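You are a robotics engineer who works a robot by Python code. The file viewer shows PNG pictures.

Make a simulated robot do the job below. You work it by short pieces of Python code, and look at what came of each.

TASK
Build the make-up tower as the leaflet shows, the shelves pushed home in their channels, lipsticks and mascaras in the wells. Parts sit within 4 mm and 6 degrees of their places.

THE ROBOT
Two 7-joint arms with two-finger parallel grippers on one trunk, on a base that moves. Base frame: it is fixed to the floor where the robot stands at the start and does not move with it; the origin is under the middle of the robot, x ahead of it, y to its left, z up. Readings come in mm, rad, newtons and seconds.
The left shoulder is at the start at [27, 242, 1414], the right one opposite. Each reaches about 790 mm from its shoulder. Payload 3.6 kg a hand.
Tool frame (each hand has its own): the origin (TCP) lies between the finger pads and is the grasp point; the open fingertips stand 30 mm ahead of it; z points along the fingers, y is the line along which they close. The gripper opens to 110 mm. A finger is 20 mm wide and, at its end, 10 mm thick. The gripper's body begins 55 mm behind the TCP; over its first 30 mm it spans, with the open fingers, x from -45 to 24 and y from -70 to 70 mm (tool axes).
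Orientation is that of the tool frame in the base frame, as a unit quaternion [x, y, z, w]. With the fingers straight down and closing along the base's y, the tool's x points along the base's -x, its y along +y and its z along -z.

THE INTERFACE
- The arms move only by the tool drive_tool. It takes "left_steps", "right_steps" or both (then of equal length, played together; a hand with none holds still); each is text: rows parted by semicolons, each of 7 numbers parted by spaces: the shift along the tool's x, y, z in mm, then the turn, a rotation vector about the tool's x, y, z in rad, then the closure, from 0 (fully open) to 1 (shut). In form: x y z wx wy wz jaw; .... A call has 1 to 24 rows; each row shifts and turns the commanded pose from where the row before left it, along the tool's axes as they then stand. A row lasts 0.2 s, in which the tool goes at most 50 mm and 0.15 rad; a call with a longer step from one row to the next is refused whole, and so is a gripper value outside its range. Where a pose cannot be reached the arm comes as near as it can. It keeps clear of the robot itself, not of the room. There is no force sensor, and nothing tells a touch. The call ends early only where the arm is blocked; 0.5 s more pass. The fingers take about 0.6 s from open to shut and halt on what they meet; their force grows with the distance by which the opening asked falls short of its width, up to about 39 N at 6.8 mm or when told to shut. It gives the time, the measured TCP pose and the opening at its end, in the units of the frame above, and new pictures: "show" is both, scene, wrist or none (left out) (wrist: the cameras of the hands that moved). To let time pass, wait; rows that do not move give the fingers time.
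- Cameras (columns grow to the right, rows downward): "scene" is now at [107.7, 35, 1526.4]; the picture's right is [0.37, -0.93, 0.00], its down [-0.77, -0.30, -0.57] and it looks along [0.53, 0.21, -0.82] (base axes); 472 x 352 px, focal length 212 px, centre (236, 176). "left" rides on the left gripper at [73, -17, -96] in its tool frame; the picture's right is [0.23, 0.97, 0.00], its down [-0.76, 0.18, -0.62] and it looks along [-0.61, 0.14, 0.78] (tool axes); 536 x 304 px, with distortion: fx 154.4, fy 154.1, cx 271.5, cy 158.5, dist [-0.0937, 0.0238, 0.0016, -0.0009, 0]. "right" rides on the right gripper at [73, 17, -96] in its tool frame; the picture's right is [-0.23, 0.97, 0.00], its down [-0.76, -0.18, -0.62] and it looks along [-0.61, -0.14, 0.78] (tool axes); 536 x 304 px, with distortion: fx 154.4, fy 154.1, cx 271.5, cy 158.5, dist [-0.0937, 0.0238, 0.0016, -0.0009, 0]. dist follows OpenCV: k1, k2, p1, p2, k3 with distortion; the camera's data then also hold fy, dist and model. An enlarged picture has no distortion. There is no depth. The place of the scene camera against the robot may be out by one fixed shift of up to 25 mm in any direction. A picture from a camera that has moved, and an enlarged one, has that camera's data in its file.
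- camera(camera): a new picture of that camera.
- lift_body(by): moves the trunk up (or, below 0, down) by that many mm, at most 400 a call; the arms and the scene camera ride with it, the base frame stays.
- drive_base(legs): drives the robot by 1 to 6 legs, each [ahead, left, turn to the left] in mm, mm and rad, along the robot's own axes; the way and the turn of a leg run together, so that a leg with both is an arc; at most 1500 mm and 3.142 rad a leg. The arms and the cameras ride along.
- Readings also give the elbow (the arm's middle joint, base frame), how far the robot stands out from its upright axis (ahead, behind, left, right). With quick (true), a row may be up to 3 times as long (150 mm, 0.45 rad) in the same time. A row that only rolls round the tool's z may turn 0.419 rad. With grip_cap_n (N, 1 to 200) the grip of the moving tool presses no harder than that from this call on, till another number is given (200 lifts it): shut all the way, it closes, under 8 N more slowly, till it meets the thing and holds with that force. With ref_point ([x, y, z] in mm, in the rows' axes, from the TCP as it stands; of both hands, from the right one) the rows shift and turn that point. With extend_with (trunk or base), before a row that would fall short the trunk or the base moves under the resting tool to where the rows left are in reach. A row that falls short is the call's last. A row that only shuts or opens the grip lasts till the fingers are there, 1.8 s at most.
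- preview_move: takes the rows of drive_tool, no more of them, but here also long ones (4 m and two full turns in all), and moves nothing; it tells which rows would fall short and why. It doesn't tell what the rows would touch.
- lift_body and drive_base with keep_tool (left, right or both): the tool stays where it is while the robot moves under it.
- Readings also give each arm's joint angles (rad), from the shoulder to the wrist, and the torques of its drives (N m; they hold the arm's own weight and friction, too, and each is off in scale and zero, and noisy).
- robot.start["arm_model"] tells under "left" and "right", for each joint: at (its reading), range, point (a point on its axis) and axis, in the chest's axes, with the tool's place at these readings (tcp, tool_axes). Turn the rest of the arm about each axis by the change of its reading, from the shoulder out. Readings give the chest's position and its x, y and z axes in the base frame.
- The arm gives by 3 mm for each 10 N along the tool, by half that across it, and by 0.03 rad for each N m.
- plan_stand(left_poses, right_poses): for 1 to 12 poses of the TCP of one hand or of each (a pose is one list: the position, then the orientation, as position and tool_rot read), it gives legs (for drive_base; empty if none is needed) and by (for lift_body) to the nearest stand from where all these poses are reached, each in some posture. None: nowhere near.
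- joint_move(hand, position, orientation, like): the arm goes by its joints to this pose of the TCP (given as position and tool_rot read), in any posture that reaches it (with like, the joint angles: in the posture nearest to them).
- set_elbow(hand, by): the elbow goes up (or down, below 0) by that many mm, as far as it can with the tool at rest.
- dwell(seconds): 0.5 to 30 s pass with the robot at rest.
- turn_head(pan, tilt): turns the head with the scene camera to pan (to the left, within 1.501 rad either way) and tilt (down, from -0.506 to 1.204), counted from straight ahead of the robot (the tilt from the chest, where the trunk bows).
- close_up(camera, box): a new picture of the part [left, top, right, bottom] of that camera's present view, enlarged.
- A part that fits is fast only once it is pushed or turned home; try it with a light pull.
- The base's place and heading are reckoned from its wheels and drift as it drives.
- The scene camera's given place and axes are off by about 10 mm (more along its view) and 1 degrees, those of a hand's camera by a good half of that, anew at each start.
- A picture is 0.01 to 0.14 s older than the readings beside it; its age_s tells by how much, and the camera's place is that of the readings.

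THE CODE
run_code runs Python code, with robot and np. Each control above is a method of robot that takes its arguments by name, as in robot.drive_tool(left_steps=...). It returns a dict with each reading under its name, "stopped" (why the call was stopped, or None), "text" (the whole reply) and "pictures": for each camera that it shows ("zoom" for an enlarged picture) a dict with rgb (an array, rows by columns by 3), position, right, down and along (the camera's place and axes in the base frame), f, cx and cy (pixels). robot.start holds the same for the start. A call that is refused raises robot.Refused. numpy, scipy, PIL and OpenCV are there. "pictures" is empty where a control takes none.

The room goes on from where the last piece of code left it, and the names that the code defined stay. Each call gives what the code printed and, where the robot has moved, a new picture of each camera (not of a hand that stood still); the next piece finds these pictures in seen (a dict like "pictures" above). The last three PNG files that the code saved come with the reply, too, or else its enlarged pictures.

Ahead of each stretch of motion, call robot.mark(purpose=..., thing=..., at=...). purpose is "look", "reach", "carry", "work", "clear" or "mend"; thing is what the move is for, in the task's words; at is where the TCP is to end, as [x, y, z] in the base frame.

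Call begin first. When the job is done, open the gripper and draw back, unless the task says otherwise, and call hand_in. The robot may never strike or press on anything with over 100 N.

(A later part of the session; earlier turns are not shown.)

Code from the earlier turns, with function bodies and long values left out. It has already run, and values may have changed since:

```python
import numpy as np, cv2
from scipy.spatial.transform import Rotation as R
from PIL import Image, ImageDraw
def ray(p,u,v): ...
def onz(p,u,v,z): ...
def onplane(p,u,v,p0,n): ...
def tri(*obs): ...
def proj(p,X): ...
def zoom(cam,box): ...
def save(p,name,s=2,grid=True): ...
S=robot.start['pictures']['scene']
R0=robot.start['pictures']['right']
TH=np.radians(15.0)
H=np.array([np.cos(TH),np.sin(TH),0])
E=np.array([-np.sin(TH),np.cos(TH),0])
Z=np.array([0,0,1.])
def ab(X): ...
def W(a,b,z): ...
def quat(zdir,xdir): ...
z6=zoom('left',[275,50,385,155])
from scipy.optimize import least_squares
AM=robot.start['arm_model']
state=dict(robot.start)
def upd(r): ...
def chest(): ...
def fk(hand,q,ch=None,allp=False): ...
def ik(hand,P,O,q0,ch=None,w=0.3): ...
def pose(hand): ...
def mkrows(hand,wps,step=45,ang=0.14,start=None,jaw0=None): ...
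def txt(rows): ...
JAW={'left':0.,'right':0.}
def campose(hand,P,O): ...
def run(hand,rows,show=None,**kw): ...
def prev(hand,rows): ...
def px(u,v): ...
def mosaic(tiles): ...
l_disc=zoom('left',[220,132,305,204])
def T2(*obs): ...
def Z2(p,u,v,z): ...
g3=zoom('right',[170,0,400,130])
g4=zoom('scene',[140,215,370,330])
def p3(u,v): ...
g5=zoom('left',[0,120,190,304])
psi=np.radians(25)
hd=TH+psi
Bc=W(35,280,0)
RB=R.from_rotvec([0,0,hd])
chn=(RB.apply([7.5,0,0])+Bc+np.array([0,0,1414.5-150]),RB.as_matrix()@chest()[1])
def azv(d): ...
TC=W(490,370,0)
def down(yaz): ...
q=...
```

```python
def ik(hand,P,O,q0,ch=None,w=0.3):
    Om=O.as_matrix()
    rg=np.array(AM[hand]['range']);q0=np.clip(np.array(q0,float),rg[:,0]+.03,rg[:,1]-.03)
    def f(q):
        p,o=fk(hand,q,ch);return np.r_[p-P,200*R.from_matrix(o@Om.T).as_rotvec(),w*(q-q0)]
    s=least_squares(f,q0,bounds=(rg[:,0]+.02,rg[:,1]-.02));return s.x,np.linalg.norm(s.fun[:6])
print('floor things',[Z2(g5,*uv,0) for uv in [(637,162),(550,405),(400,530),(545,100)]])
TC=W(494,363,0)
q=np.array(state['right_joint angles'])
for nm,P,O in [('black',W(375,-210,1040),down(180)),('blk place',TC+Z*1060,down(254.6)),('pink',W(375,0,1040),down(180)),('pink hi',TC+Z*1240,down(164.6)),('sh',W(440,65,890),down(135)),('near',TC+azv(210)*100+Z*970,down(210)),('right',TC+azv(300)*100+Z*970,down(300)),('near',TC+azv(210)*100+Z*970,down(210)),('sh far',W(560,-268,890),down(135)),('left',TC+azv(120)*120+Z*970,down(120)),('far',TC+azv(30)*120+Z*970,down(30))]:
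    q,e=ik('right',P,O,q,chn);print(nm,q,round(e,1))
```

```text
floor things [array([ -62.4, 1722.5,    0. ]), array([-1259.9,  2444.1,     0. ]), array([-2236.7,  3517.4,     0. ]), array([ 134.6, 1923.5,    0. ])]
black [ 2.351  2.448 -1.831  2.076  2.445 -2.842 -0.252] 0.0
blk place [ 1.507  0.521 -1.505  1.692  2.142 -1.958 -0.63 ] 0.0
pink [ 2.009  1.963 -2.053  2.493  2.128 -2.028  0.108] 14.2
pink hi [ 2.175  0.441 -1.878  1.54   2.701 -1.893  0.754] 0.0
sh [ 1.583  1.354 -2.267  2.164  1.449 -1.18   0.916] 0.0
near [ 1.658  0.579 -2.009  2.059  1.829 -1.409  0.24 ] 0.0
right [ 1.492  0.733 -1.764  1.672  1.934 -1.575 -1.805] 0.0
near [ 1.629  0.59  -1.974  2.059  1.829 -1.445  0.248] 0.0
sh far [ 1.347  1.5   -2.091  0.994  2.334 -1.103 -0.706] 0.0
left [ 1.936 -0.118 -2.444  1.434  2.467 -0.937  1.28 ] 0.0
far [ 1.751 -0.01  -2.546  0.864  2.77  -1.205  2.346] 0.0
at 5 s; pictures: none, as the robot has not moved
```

```python
az=135;pit=np.radians(33)
dirn=-azv(az);zt=dirn*np.cos(pit)-Z*np.sin(pit)
Oo=quat(zt,-Z)*R.from_rotvec([0,0,0.0])
camP=TC+azv(az)*400+Z*990;Po=camP-Oo.apply([73,-17,-96])
c=campose('left',Po,Oo)
print(ab(Po),proj(c,[TC+Z*868,TC+Z*1048,TC+Z*1180,TC+azv(225)*100+Z*1048,TC+azv(45)*100+Z*1048,TC+azv(225)*100+Z*868,TC+azv(45)*100+Z*868]).round())
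# in the present robot frame
Prel=RB.inv().apply(Po-Bc)+np.array([-2.8,-2.8,0]);Orel=RB.inv()*Oo
print(Prel,ab(Prel))
p0,o0=pose('left');rv=(o0.inv()*Orel).as_rotvec();print(rv)
rows=mkrows('left',[(np.array([430,440,1200.]),o0*R.from_rotvec(rv*0.5),0),(Prel,Orel,0)],ang=0.148)
print(len(rows),prev('left',rows))
q,e=ik('left',Prel,Orel,robot.start['left_joint angles']);print(q,e)
chn0=(RB.apply([7.5,0,0])+Bc+np.array([0,0,1414.5]),RB.as_matrix()@chest()[1])
q=np.array(state['right_joint angles'])
for nm,P,O in [('pink',W(375,0,1040),down(180)),('black',W(375,-210,1040),down(180)),('blk place',TC+Z*1060,down(164.6)),('pink hi',TC+Z*1240,down(254.6))]:
    q,e=ik('right',P,O,q,chn0);print(nm,q,round(e,1))
```

```text
[308.223 572.819 998.938] [[261.  95.]
 [248. 164.]
 [240. 212.]
 [209. 157.]
 [285. 170.]
 [222.  86.]
 [299. 104.]]
[368.574 147.115 998.938] [394.092  46.708 998.938]
[-0.725 -0.9   -1.754]
17 every row is in reach
[-0.062  0.398 -0.191  1.762  1.627 -1.288 -0.836] 0.0025313807742568055
pink [ 0.868  1.654 -1.689  2.331  1.259 -1.12   0.044] 0.0
black [ 1.04   1.997 -1.96   1.891  1.71  -0.76  -1.063] 0.0
blk place [ 1.532  0.405 -2.027  1.542  1.883 -1.285  0.653] 0.0
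pink hi [ 1.708  0.519 -1.678  1.691  2.241 -1.827 -0.697] 0.0
at 5 s; pictures: scene
```

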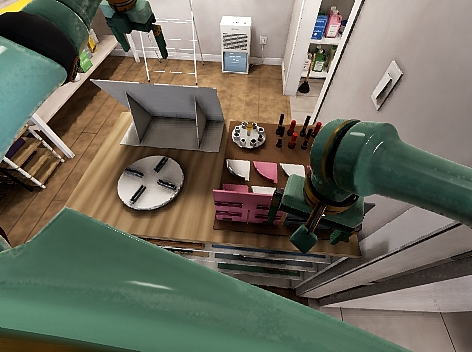

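```python
f1=zoom('right',[125,125,240,235]);f2=zoom('right',[315,100,445,205])
def toolframe(p,hand):
    P,O=pose(hand);return P,O
def overlay(p,segs,name=None,s=2,col=(0,255,255),im=None,pts=None,gain=1.0):
    if im is None:
        a=p['rgb']
        if gain!=1: a=(255*(a/255.)**(1/gain)).astype(np.uint8)
        im=Image.fromarray(a);im=im.resize((im.size[0]*s,im.size[1]*s),Image.BICUBIC)
    d=ImageDraw.Draw(im)
    for sg in segs:
        sg=np.array(sg,float)
        if np.any((sg-p['position'])@p['along']<5): continue
        uv=proj(p,sg)*s+(s-1)/2
        d.line([tuple(x) for x in uv],fill=col,width=1)
    if pts is not None:
        for x in proj(p,pts)*s+(s-1)/2: d.ellipse([x[0]-2,x[1]-2,x[0]+2,x[1]+2],outline=col)
    if name: im.save(name)
    return im
def finger_segs(P,O,op):
    sg=[]
    for s_ in(-1,1):
        y=s_*op/2
        sg.append([[10,y,-45],[10,y,30],[-10,y,30],[-10,y,-45]])
        sg.append([[10,y,30],[10,y+s_*10,30],[10,y+s_*10,5]])
    sg.append([[24,-55,-55],[24,55,-55]])
    return [O.apply(np.array(x,float))+P for x in sg]
P,O=pose('right')
overlay(f1,finger_segs(P,O,110),'a.png',3,gain=1.8);overlay(f2,finger_segs(P,O,110),'b.png',3,gain=1.8)
```

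```text
at 5 s; pictures: a.png, b.png
```

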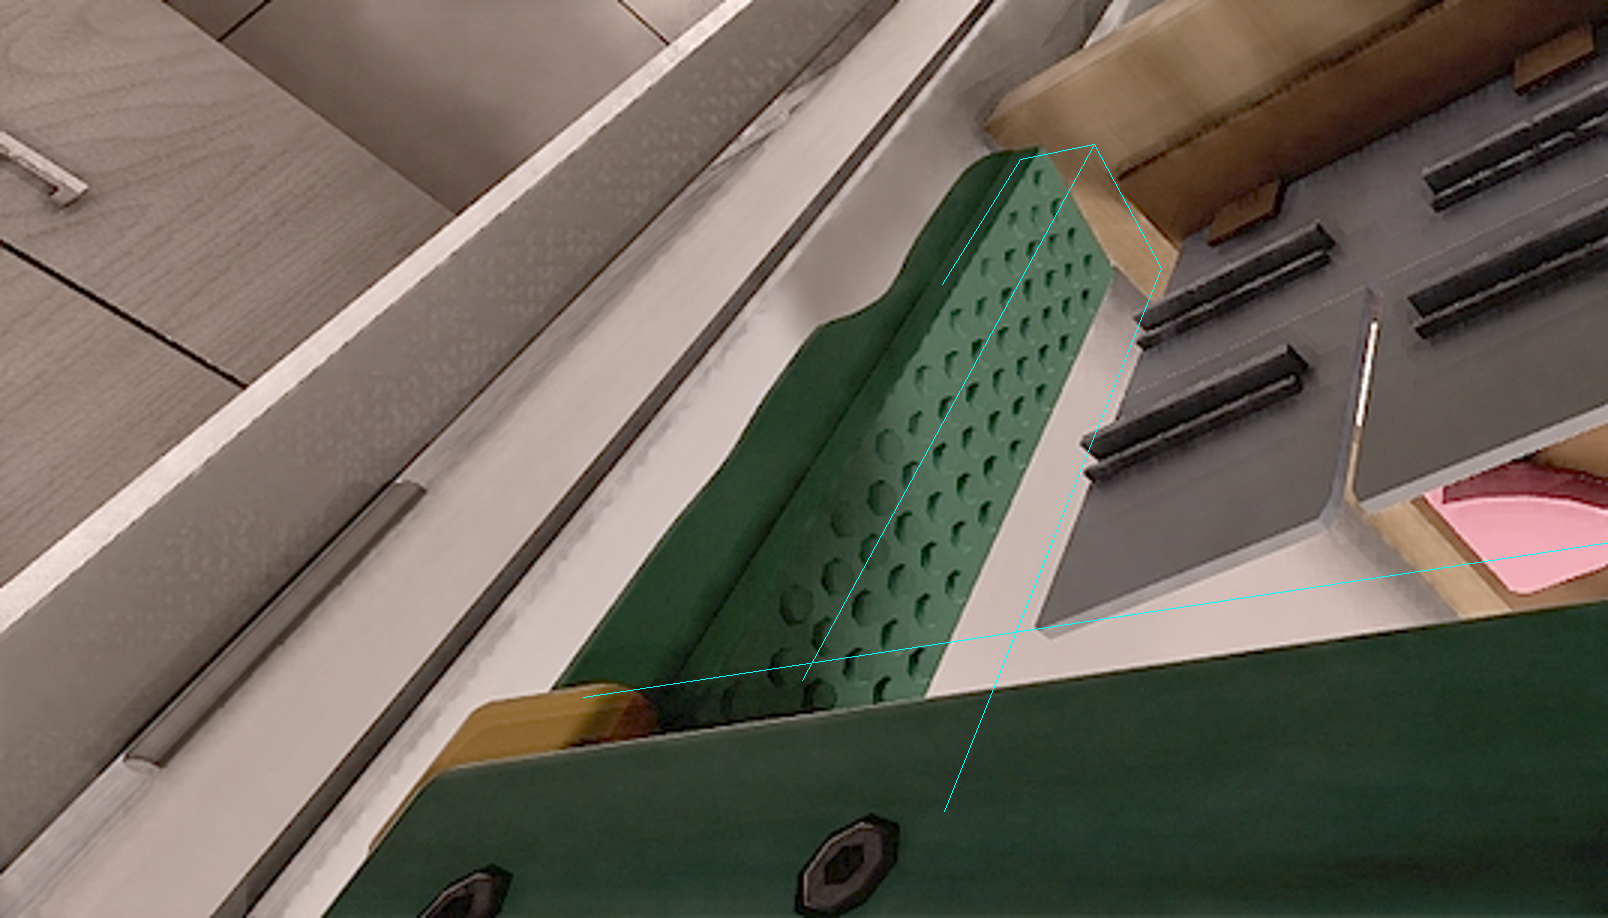

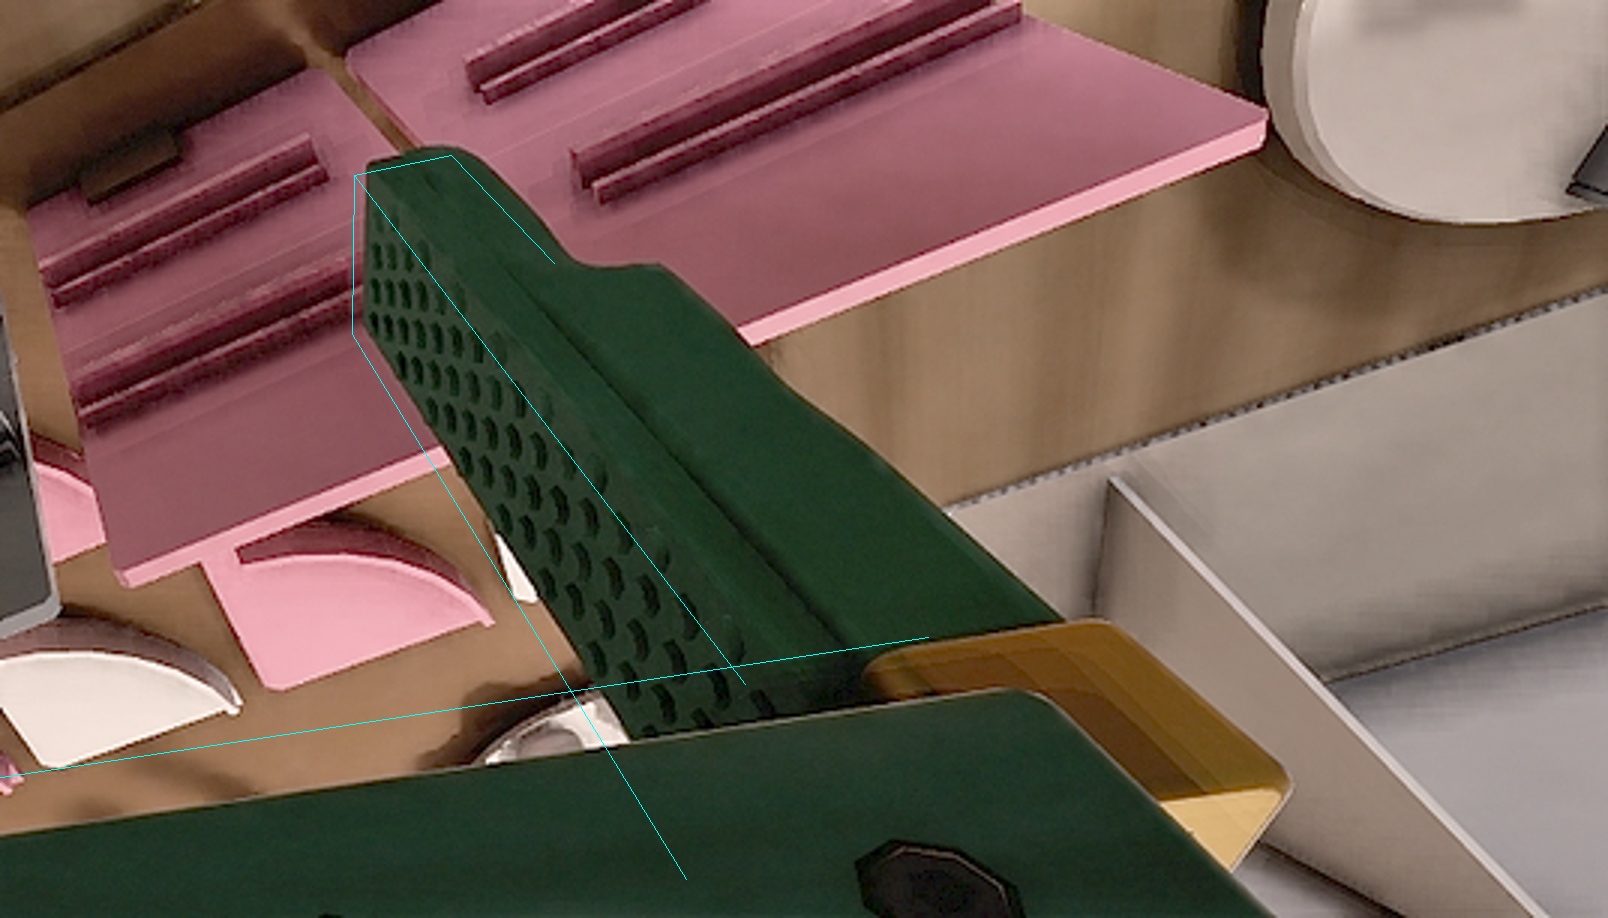

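```python
VIEWS={}
def cur(cam): return robot.camera(camera=cam)['pictures'][cam]
def zat(cam,X,k=5.5,name=None,p=None):
    p=p if p is not None else cur(cam);h,w=p['rgb'].shape[:2]
    X=np.atleast_2d(X);uv=proj(p,X);c=(uv.min(0)+uv.max(0))/2
    bw,bh=w/k,h/k
    x0=np.clip(c[0]-bw/2,0,w-bw);y0=np.clip(c[1]-bh/2,0,h-bh)
    z=zoom(cam,[round(x0),round(y0),round(x0+bw),round(y0+bh)])
    z['cam']=cam;z['pid']=(cam,tuple(np.round(p['position'],1)));z['head']=state['robot x, y, heading'][2];z['stand']=STAND
    if cam!='scene': z['tool']=pose(cam);z['op']=state[cam+'_opening']
    if name: VIEWS[name]=z
    return z
STAND=0
pr=cur('right');ps=cur('scene');pl=cur('left')
zat('right',W(380,105,1000),5,'r0_pinkTL',pr);zat('right',W(380,-100,1035),5,'r0_mid',pr);zat('right',W(380,-290,1035),5,'r0_blkTR',pr);zat('right',W(360,100,850),5,'r0_mat',pr)
zat('right',W(480,300,880),5,'r0_disc',pr)
P,O=pose('right');zat('right',P+O.apply([0,-55,20]),6,'r0_fA',pr);zat('right',P+O.apply([0,55,20]),6,'r0_fB',pr)
P,O=pose('left');zat('left',P+O.apply([0,-55,20]),6,'l1_fA',pl);zat('left',P+O.apply([0,55,20]),6,'l1_fB',pl)
zat('scene',W(494,363,870)+[10,0,0],6,'s0_disc',ps);zat('scene',W(390,40,950),6,'s0_pink',ps)
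# both hands
p0,o0=pose('left');Pl=np.array([430,440,1200.]);Ol=o0*R.from_rotvec((o0.inv()*Orel).as_rotvec()*0.5)
Pr=W(377,-208,1110);Or=down(180)
def both(lw,rw,n):
    out=[]
    for h,(P,O,J) in(('left',lw),('right',rw)):
        d=np.linalg.norm(P-pose(h)[0]);a=(pose(h)[1].inv()*O).magnitude()
        out.append(mkrows(h,[(P,O,J,max(d/n*1.0001,1e-3))],ang=max(a/n*1.0001,1e-4)))
    return out
lr,rr=both((Pl,Ol,0),(Pr,Or,0.0),13)
print(len(lr),len(rr),robot.preview_move(left_steps=txt(lr),right_steps=txt(rr))['text'])
```

```text
13 13 every row is in reach
at 5 s; pictures: scene, 073_zoom.png, 074_zoom.png, 075_zoom.png
```

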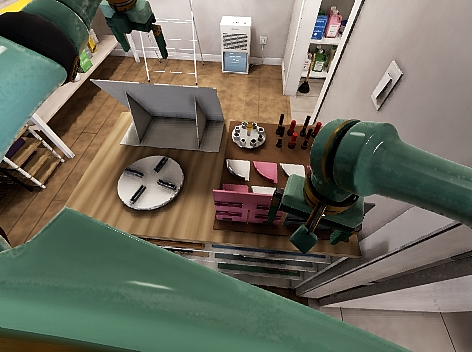

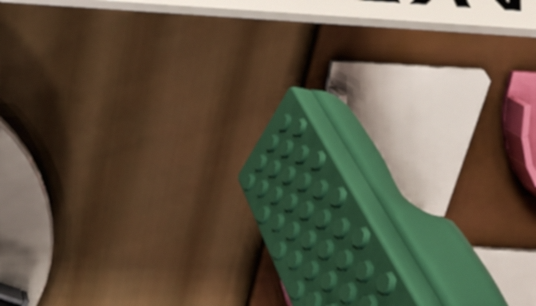

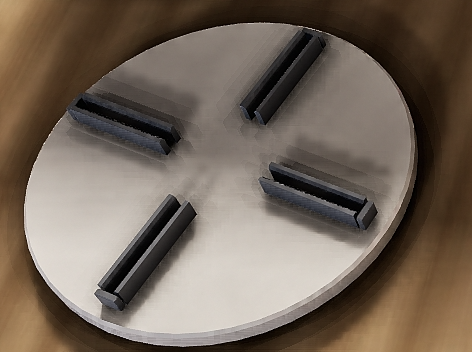

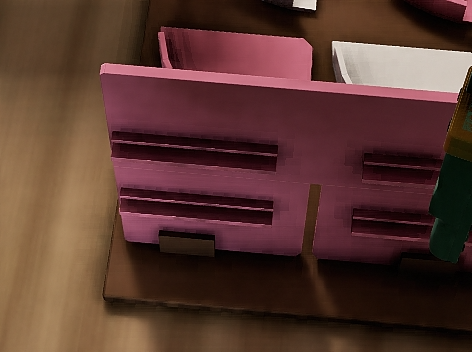

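```python
print([ab(onz(g3,*p3(*uv),0)).round() for uv in [(515,582),(500,580),(415,628),(392,606)]])
print([ab(onz(g4,*p3(*uv),0)).round() for uv in [(955,675),(962,708),(1100,730),(1108,775)]])
g6=zoom('scene',[280,170,472,320]);save(g6,'a.png',2)
g7=zoom('right',[0,60,260,304]);save(g7,'b.png',3)
print(ab(state['right_elbow']))
```

```text
[array([ 294., -365.,    0.]), array([ 284., -379.,    0.]), array([ 278., -498.,    0.]), array([ 247., -507.,    0.])]
[array([ 325., -349.,    0.]), array([ 296., -354.,    0.]), array([ 292., -493.,    0.]), array([ 253., -497.,    0.])]
[ 210.315 -378.842 1275.8  ]
at 5 s; pictures: a.png, b.png
```

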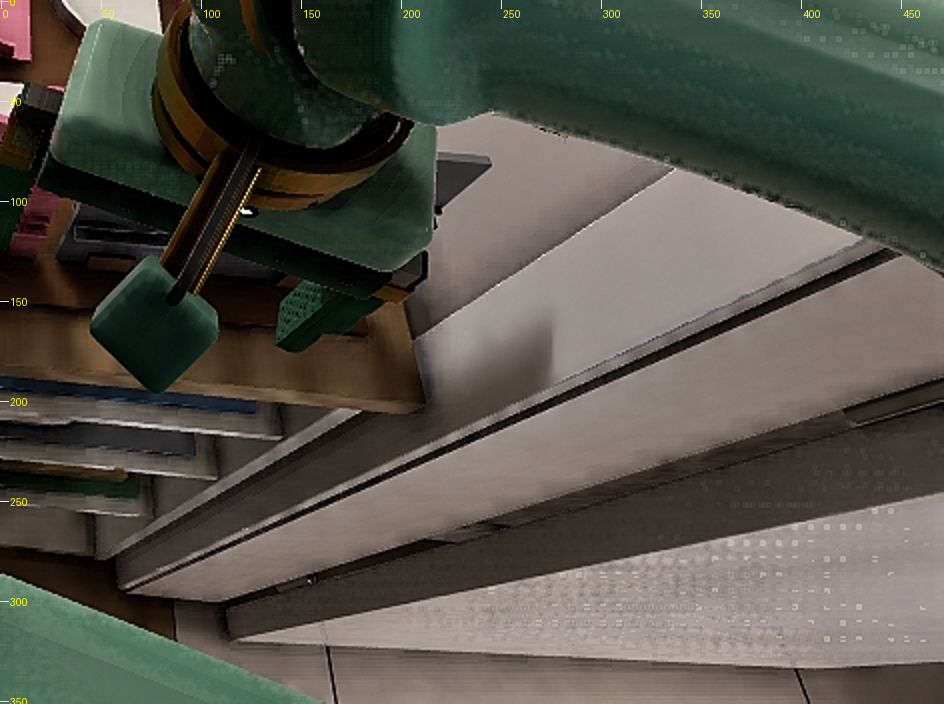

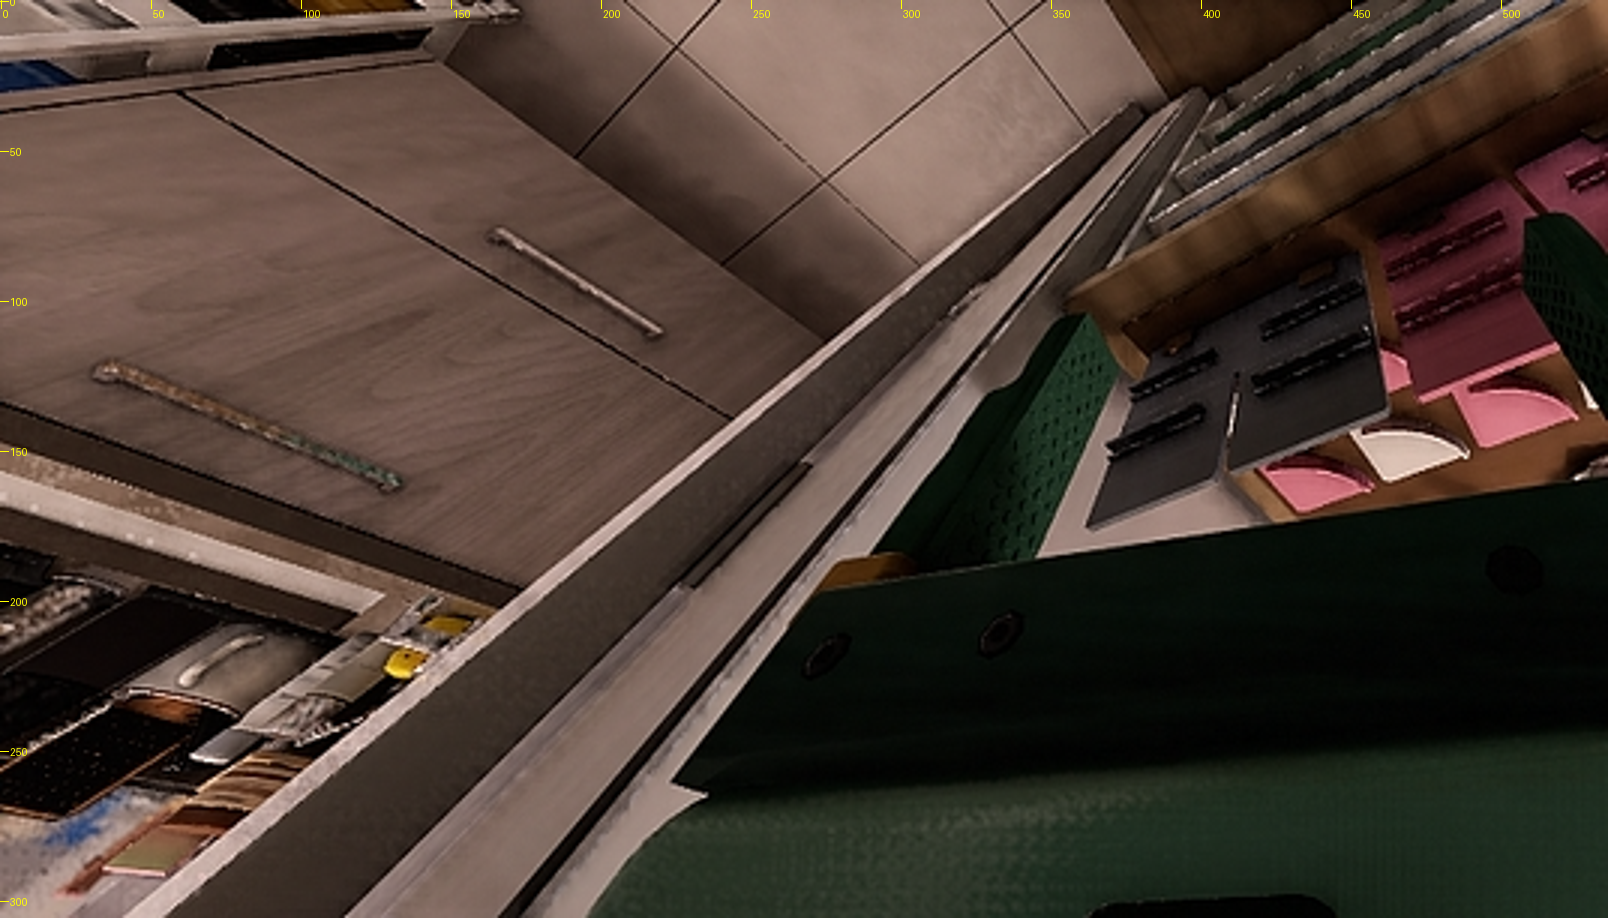

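```python
robot.mark(purpose='clear',thing='leaflet',at=list(Pl))
r=run('left',mkrows('left',[(Pl,Ol,0)],ang=0.148));print(r['left_position'],r['left_joint angles'])
pl=cur('left')
zat('left',W(494,363,870),3.0,'l2_disc',pl);zat('left',W(380,50,1000),4,'l2_pink',pl)
x0,y0,h0=state['robot x, y, heading']
l1=150*E[:2]
d=Bc[:2]-np.array([x0,y0])-l1;th=hd
V=np.array([[np.sin(th)/th,-(1-np.cos(th))/th],[(1-np.cos(th))/th,np.sin(th)/th]]);l2=np.linalg.solve(V,d)
print(l1,l2,th)
robot.mark(purpose='reach',thing='black panel',at=list(W(377,-208,1110)))
r=upd(robot.drive_base(legs=[[float(l1[0]),float(l1[1]),0],[float(l2[0]),float(l2[1]),float(th)]]));print(r['text'])
STAND=1
```

```text
[429.5, 441.2, 1197.6] [0.614, 1.042, -0.265, 1.447, 2.351, -2.25, -1.227]
[-38.823 144.889] [ 50.811 130.768] 0.6981317007977318
time_s: 11.0
left_position: [19.1, 889.3, 1198.1]
left_tool_rot: [0.664, 0.712, -0.012, 0.229]
left_opening: 109.9
left_joint angles: [0.613, 1.042, -0.265, 1.449, 2.351, -2.248, -1.227]
left_joint torques: [10.53, 9.51, 5.82, 3.38, 0.31, 0.35, 0.01]
left_elbow: [-244.0, 761.3, 1295.1]
right_position: [203.5, 436.6, 1140.4]
right_tool_rot: [-0.337, 0.942, 0.0, 0.0]
right_opening: 110.3
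right_joint angles: [1.101, 0.314, -1.412, 2.119, 1.984, -2.265, 2.538]
right_joint torques: [13.75, -0.55, 8.98, 3.61, 0.09, 0.18, -0.02]
right_elbow: [394.8, 226.4, 1276.1]
trunk travel left (down, up): [-529.0, 234.0]
robot x, y, heading: [-34.9, 277.5, 0.686]
stands out: [492.0, 314.0, 590.0, 374.0]
chest position: [-28.5, 282.0, 1414.8]
chest axes: [[0.7735, 0.6335, -0.02], [-0.6336, 0.7736, 0.0008], [0.0159, 0.012, 0.9998]]
head pan, tilt: [0.377, 0.965]
at 11 s; pictures: scene, right, left, 082_zoom.png, 083_zoom.png
```

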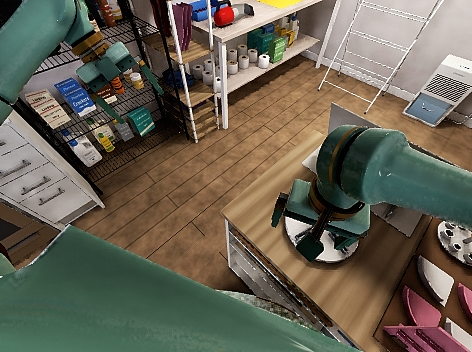

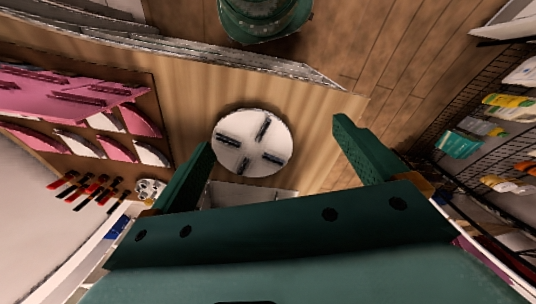

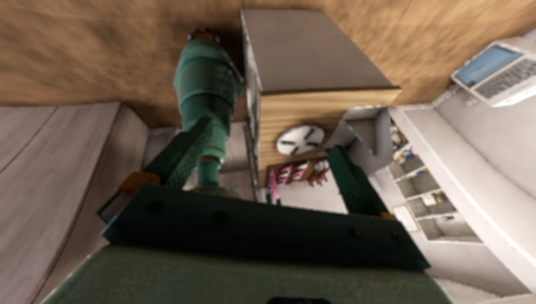

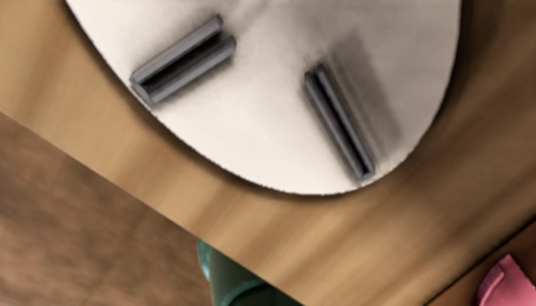

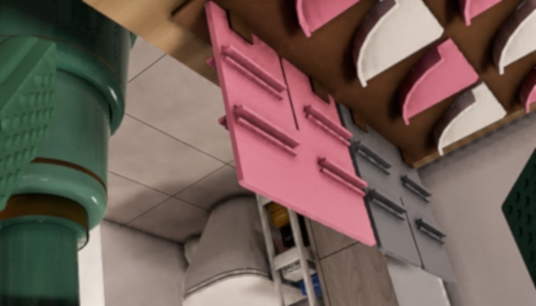

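```python
pr=cur('right');pl=cur('left')
zat('right',W(494,363,870),3.8,'r1_disc',pr)
for i,a_ in enumerate([164.6,74.6,-15.4,254.6]): zat('right',TC+azv(a_)*65+Z*875,6,'r1_ch%d'%i,pr)
zat('right',W(378,80,1000),5,'r1_pink',pr);zat('right',W(378,-150,1035),5,'r1_blk',pr);zat('right',W(400,100,850),5,'r1_mat',pr);zat('right',W(780,25,900),6,'r1_top',pr);zat('right',W(790,-180,920),5,'r1_cos',pr)
zat('left',W(494,363,870),6,'l3_disc',pl);zat('left',W(420,0,950),6,'l3_pink',pl)
robot.mark(purpose='look',thing='base and parts',at=state['right_position'])
r=upd(robot.turn_head(pan=-0.68,tilt=0.87))
save(VIEWS['r1_disc'],'a.png');save(VIEWS['r1_pink'],'b.png');save(VIEWS['r1_top'],'c.png')
```

```text
at 13 s; pictures: scene, a.png, b.png, c.png
```

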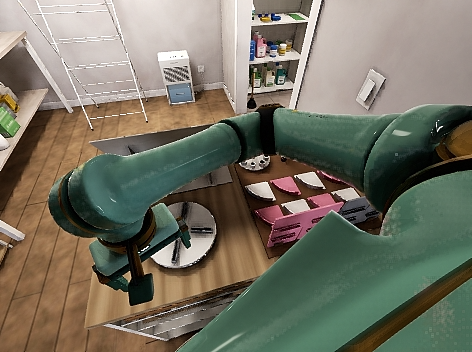

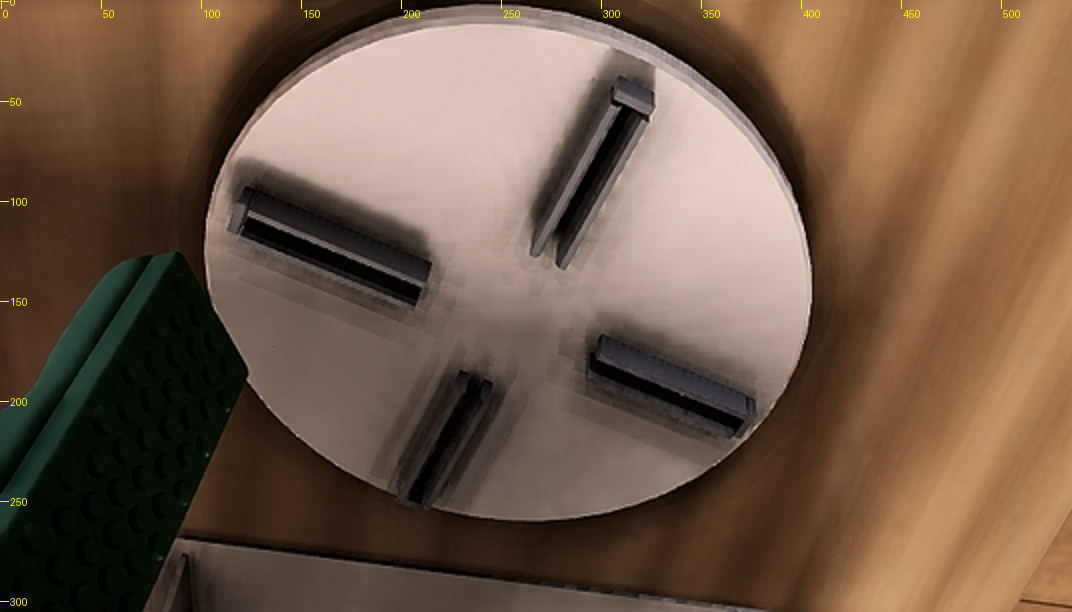

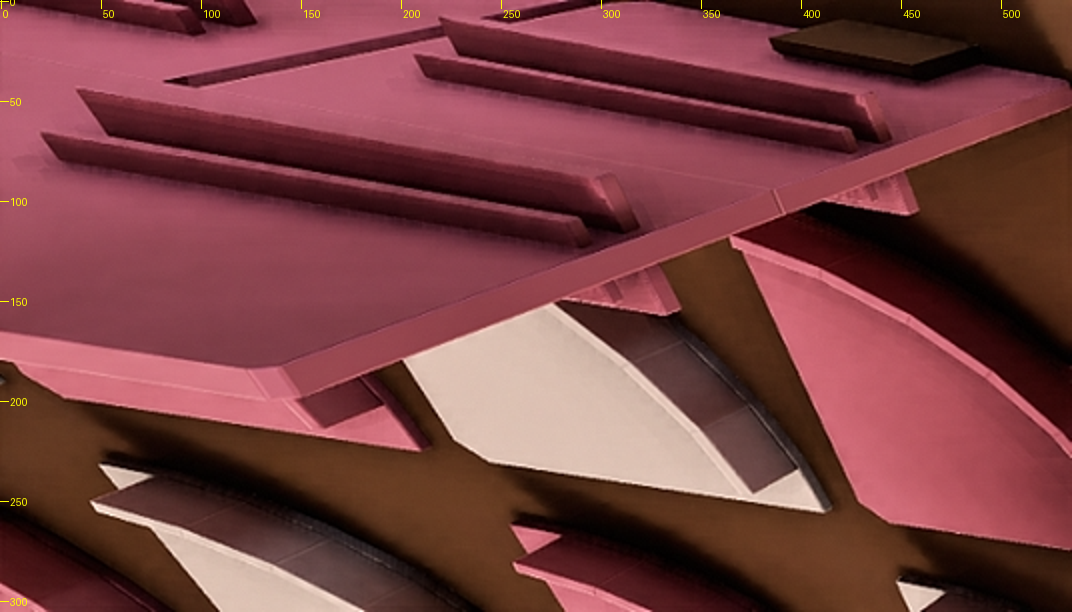

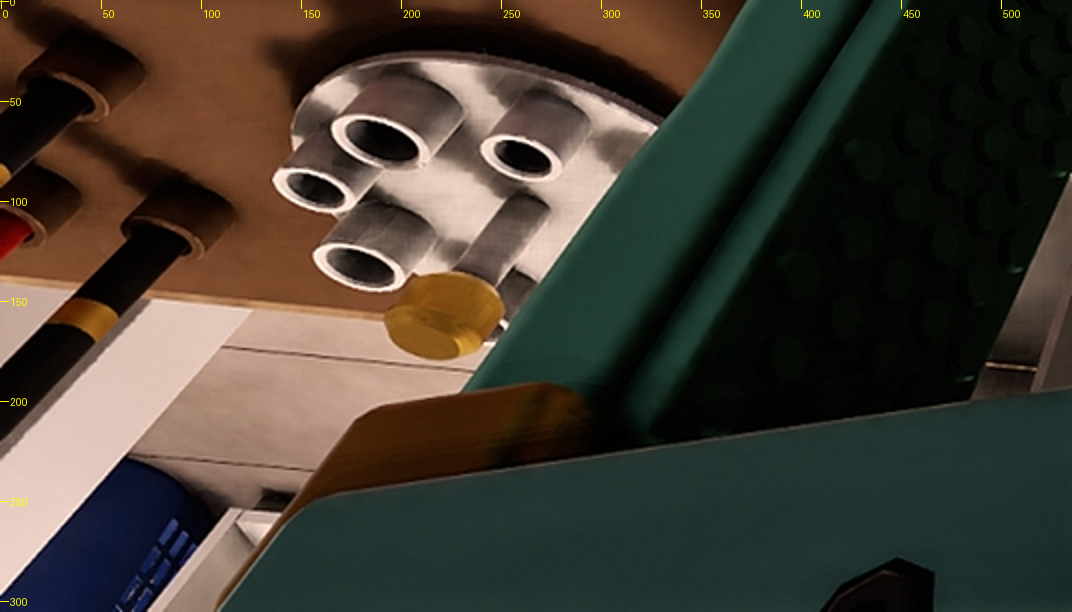

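```python
ps=cur('scene');zat('scene',W(494,363,870),5.5,'s1_disc0',ps);zat('scene',W(380,0,980),5,'s1_pink',ps);zat('scene',W(380,-200,980),5,'s1_blk',ps);zat('scene',W(550,-20,860),5,'s1_shA',ps);zat('scene',W(550,-220,860),5,'s1_shB',ps)
def spline(hand,pts,O,J,n,jaw_from=0.0):
    """smooth path through pts (quadratic/cubic bezier control points), n rows"""
    p,o=pose(hand);ctrl=[p]+[np.array(x,float) for x in pts]
    def bez(t):
        c=list(ctrl)
        while len(c)>1: c=[a*(1-t)+b*t for a,b in zip(c[:-1],c[1:])]
        return c[0]
    ts=np.linspace(0,1,400);X=np.array([bez(t) for t in ts]);s=np.r_[0,np.cumsum(np.linalg.norm(np.diff(X,axis=0),axis=1))]
    rv=(o.inv()*O).as_rotvec();j0=JAW[hand];wps=[]
    for i in range(1,n+1):
        f=i/n;Pn=np.array([np.interp(f*s[-1],s,X[:,k]) for k in range(3)])
        wps.append((Pn,o*R.from_rotvec(rv*f),j0+(J-j0)*f,1e6))
    return mkrows(hand,wps,ang=10)
def jw(op): return float(np.clip(1-op/110.,0,1))
Pr=W(377,-208,1105)
rr=spline('right',[W(530,90,1120),Pr],down(180),jw(45),15)
lr=spline('left',[Po],Oo,0,15)
print(np.abs(np.array(rr)).max(0),robot.preview_move(left_steps=txt(lr),right_steps=txt(rr))['text'])
```

```text
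[41.182 41.227  2.556  0.     0.     0.076  0.591] every row is in reach
at 13 s; pictures: scene, 105_zoom.png, 106_zoom.png, 107_zoom.png
```

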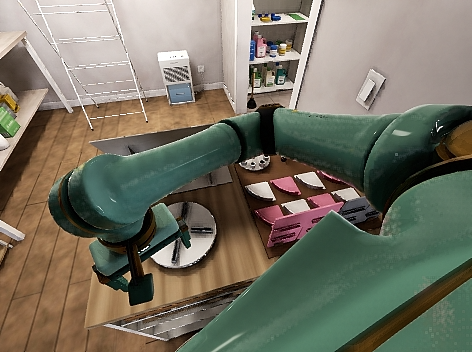

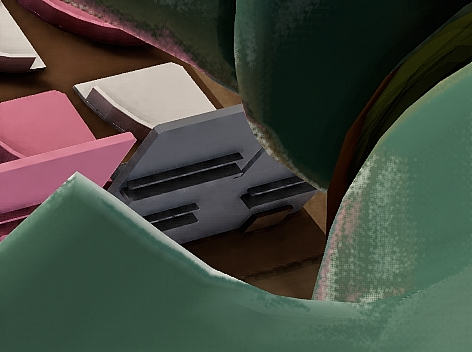

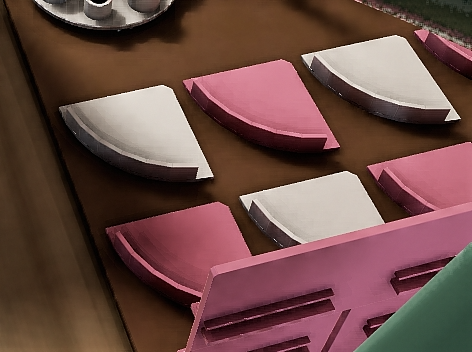

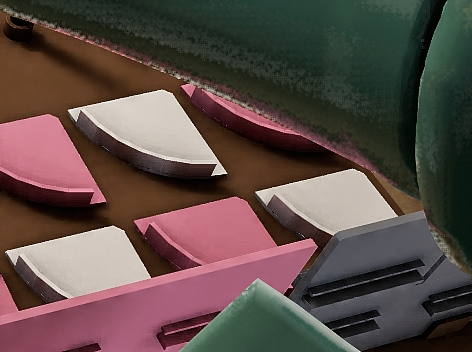

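```python
def run2(lr,rr,show='both',**kw):
    r=upd(robot.drive_tool(left_steps=txt(lr),right_steps=txt(rr),show=show,**kw));JAW['left']=float(lr[-1][6]);JAW['right']=float(rr[-1][6])
    if r['stopped']: print('STOPPED',r['stopped'])
    return r
robot.mark(purpose='reach',thing='black panel',at=list(Pr))
r=run2(lr,rr);print(r['text']);print(ab(pose('right')[0]),ab(state['right_elbow']))
```

```text
time_s: 16.6
left_position: [149.4, 632.7, 1000.1]
left_tool_rot: [0.227, 0.848, -0.124, 0.463]
left_opening: 109.9
left_joint angles: [-0.084, 0.408, -0.159, 1.77, 1.653, -1.297, -0.848]
left_joint torques: [5.48, 3.71, 2.77, 6.52, 0.68, 0.53, 0.01]
left_elbow: [-241.6, 575.3, 1124.0]
right_position: [416.2, -103.7, 1104.2]
right_tool_rot: [0.794, -0.608, 0.0, -0.001]
right_opening: 45.1
right_joint angles: [0.492, 2.129, -1.517, 2.023, 1.943, -0.618, -1.203]
right_joint torques: [0.96, 10.84, 5.18, -1.01, 0.05, 0.12, 0.06]
right_elbow: [269.3, -143.8, 1542.1]
left joints allow a turn about the tool's z of: [2.094, -3.84]
right joints allow a turn about the tool's z of: [5.061, -1.92]
trunk travel left (down, up): [-529.0, 234.0]
robot x, y, heading: [-34.9, 277.3, 0.686]
stands out: [438.0, 314.0, 428.0, 667.0]
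chest position: [-28.2, 282.5, 1414.2]
chest axes: [[0.774, 0.6329, -0.0197], [-0.633, 0.7741, 0.0003], [0.0155, 0.0122, 0.9998]]
head pan, tilt: [-0.682, 0.869]
[ 375.179 -207.887 1104.2  ] [ 222.906 -208.6   1542.1  ]
at 17 s; pictures: scene, right, left
```

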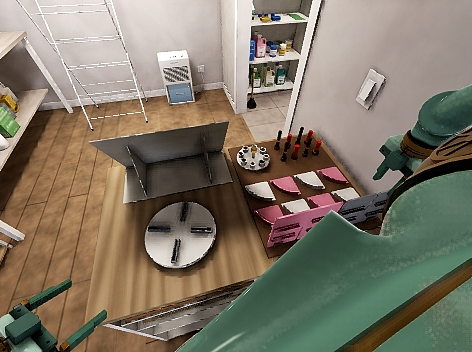

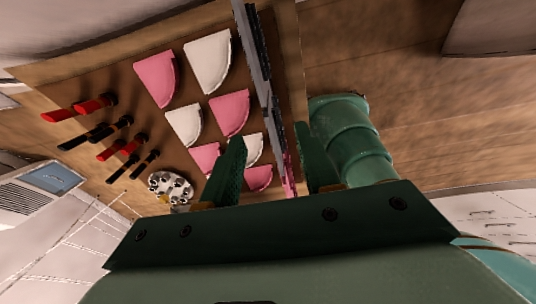

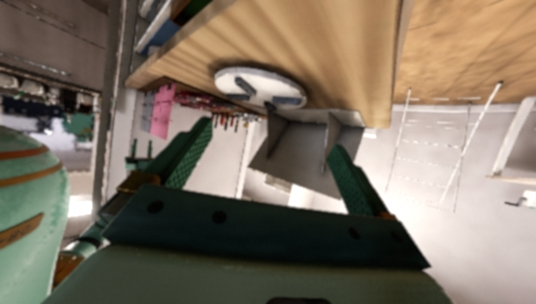

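```python
pr=cur('right');pl=cur('left');ps=cur('scene')
zat('scene',W(497,363,868),5.2,'s1_disc',ps);zat('scene',W(780,25,890),6,'s1_top',ps);zat('scene',W(790,-190,910),6,'s1_cos',ps);zat('scene',W(550,-220,860),5,'s1_shB',ps);zat('scene',W(380,-200,980),5,'s1_blk',ps)
zat('right',W(377,-210,1035),4,'r2_blk',pr);zat('right',W(377,-295,1035),5,'r2_blkR',pr);zat('right',W(377,-60,1035),5,'r2_mid',pr)
P,O=pose('right');zat('right',P+O.apply([0,0,15]),3.6,'r2_f',pr)
zat('right',W(480,-270,860),5,'r2_sh1',pr);zat('right',W(590,-270,860),5,'r2_sh2',pr);zat('right',W(530,-160,860),5,'r2_sh3',pr);zat('right',W(780,25,890),6,'r2_top',pr);zat('right',W(790,-230,920),5,'r2_cos',pr);zat('right',W(790,-130,920),5,'r2_cos2',pr)
zat('left',W(494,363,870),4.6,'l4_disc',pl);zat('left',W(380,-50,950),5,'l4_pink',pl)
save(VIEWS['s1_disc'],'a.png',3);save(VIEWS['r2_f'],'b.png',3);save(VIEWS['l4_disc'],'c.png',3)
```

```text
at 17 s; pictures: a.png, b.png, c.png
```

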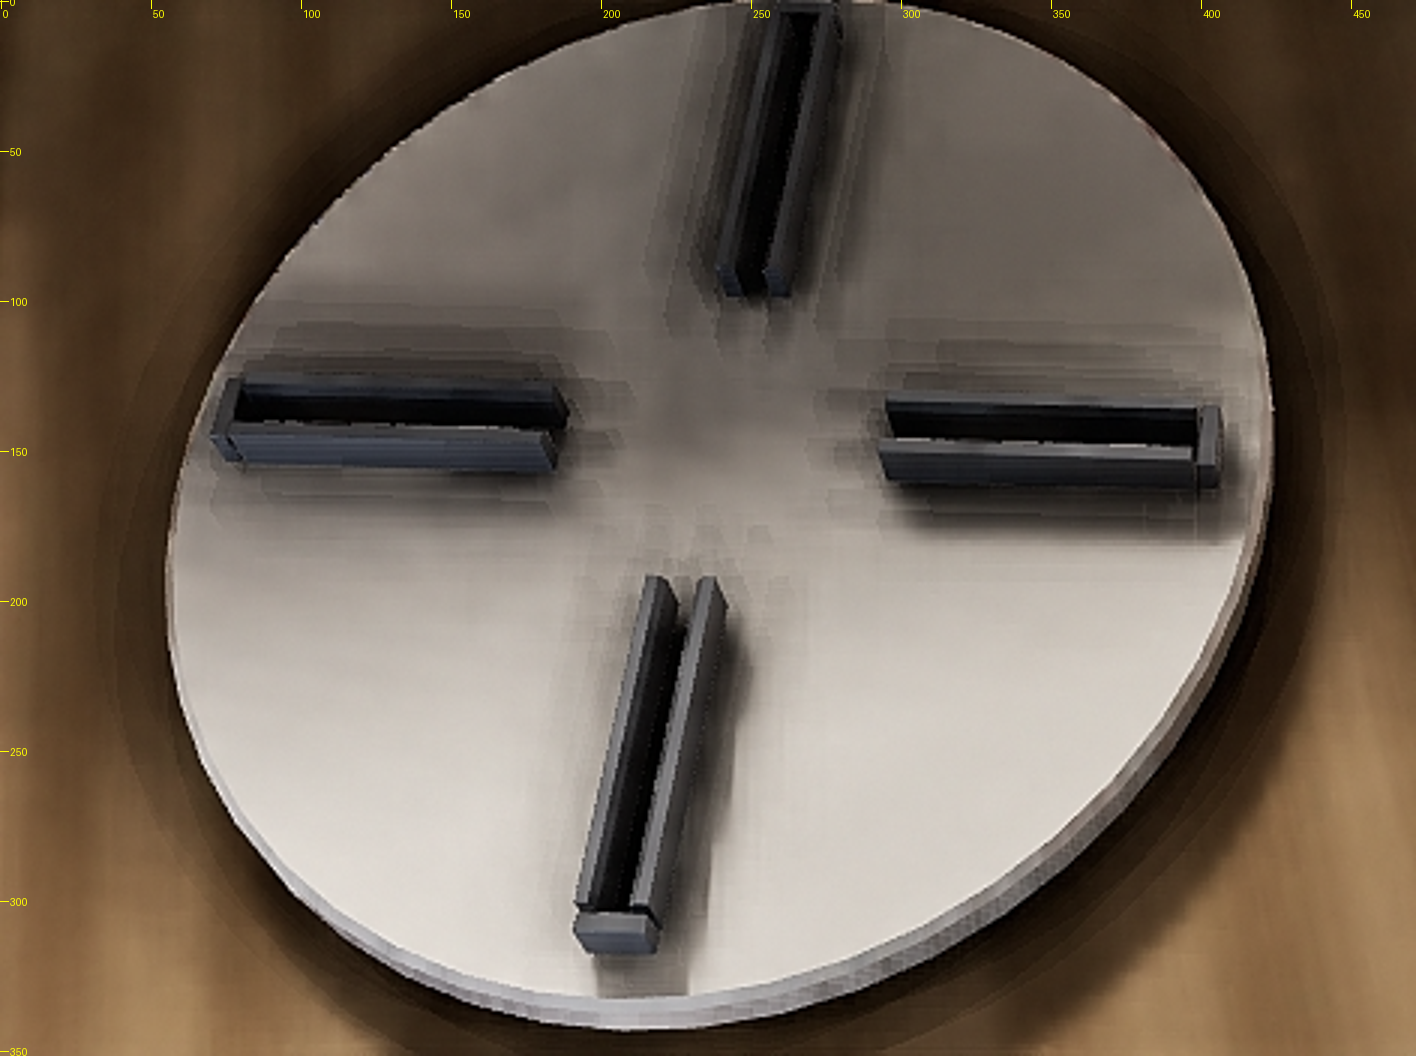

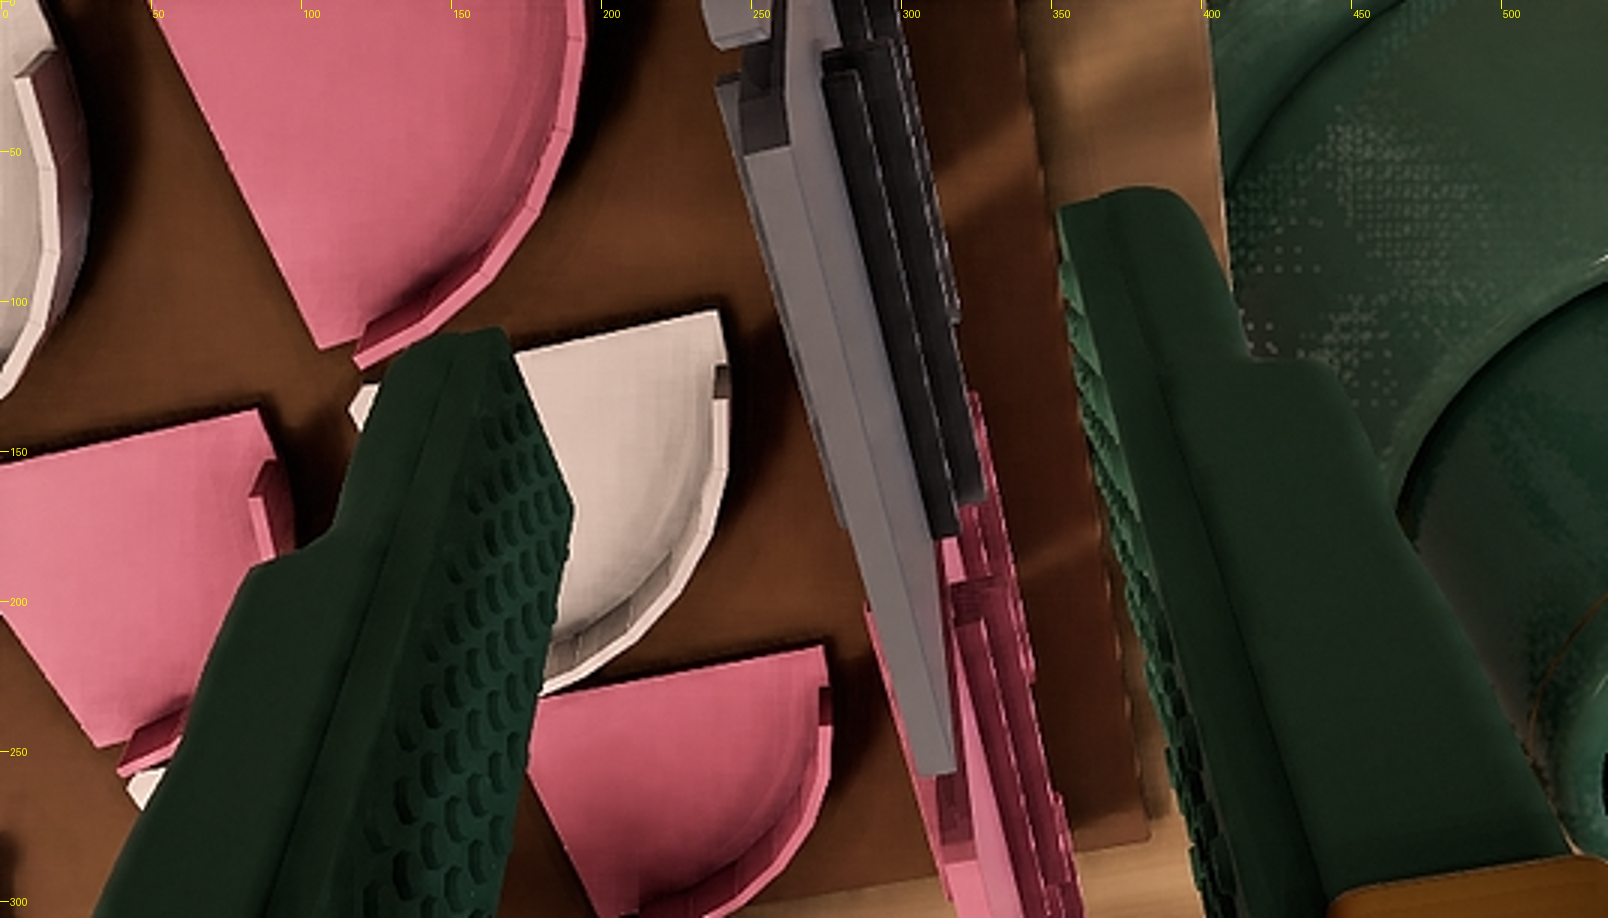

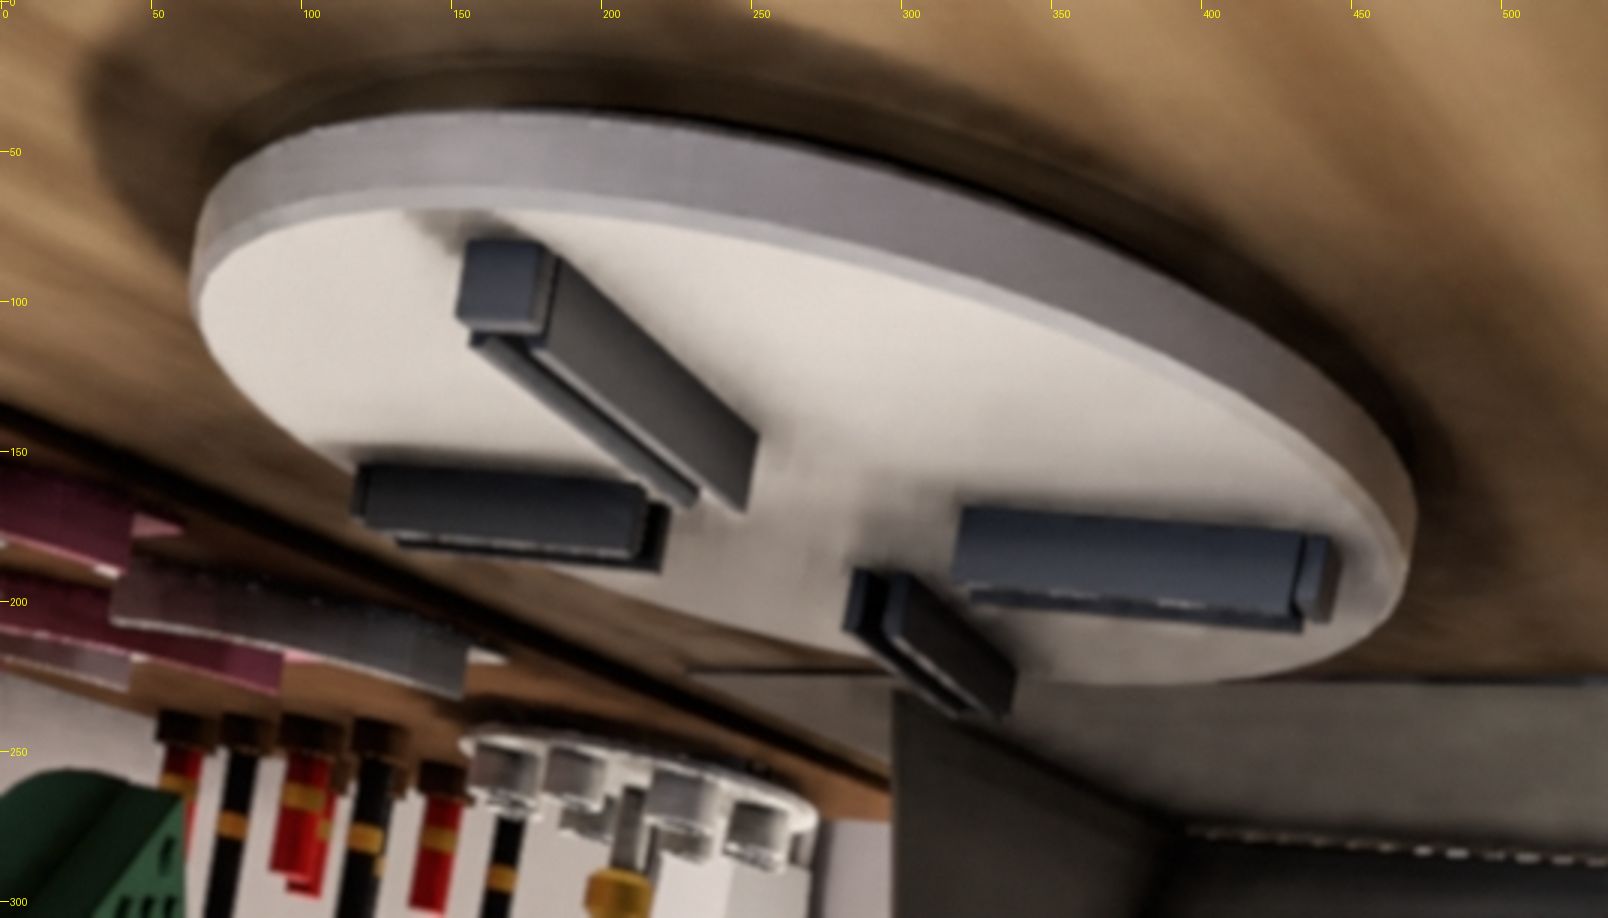

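```python
def sv(n,f,s=3,g=1.0):
    p=VIEWS[n];a=p['rgb']
    if g!=1: a=(255*(a/255.)**(1/g)).astype(np.uint8)
    save(a,f,s)
sv('r2_blkR','a.png',g=1.4);sv('l4_pink','b.png',g=1.3);sv('r2_sh1','c.png')
```

```text
at 17 s; pictures: a.png, b.png, c.png
```

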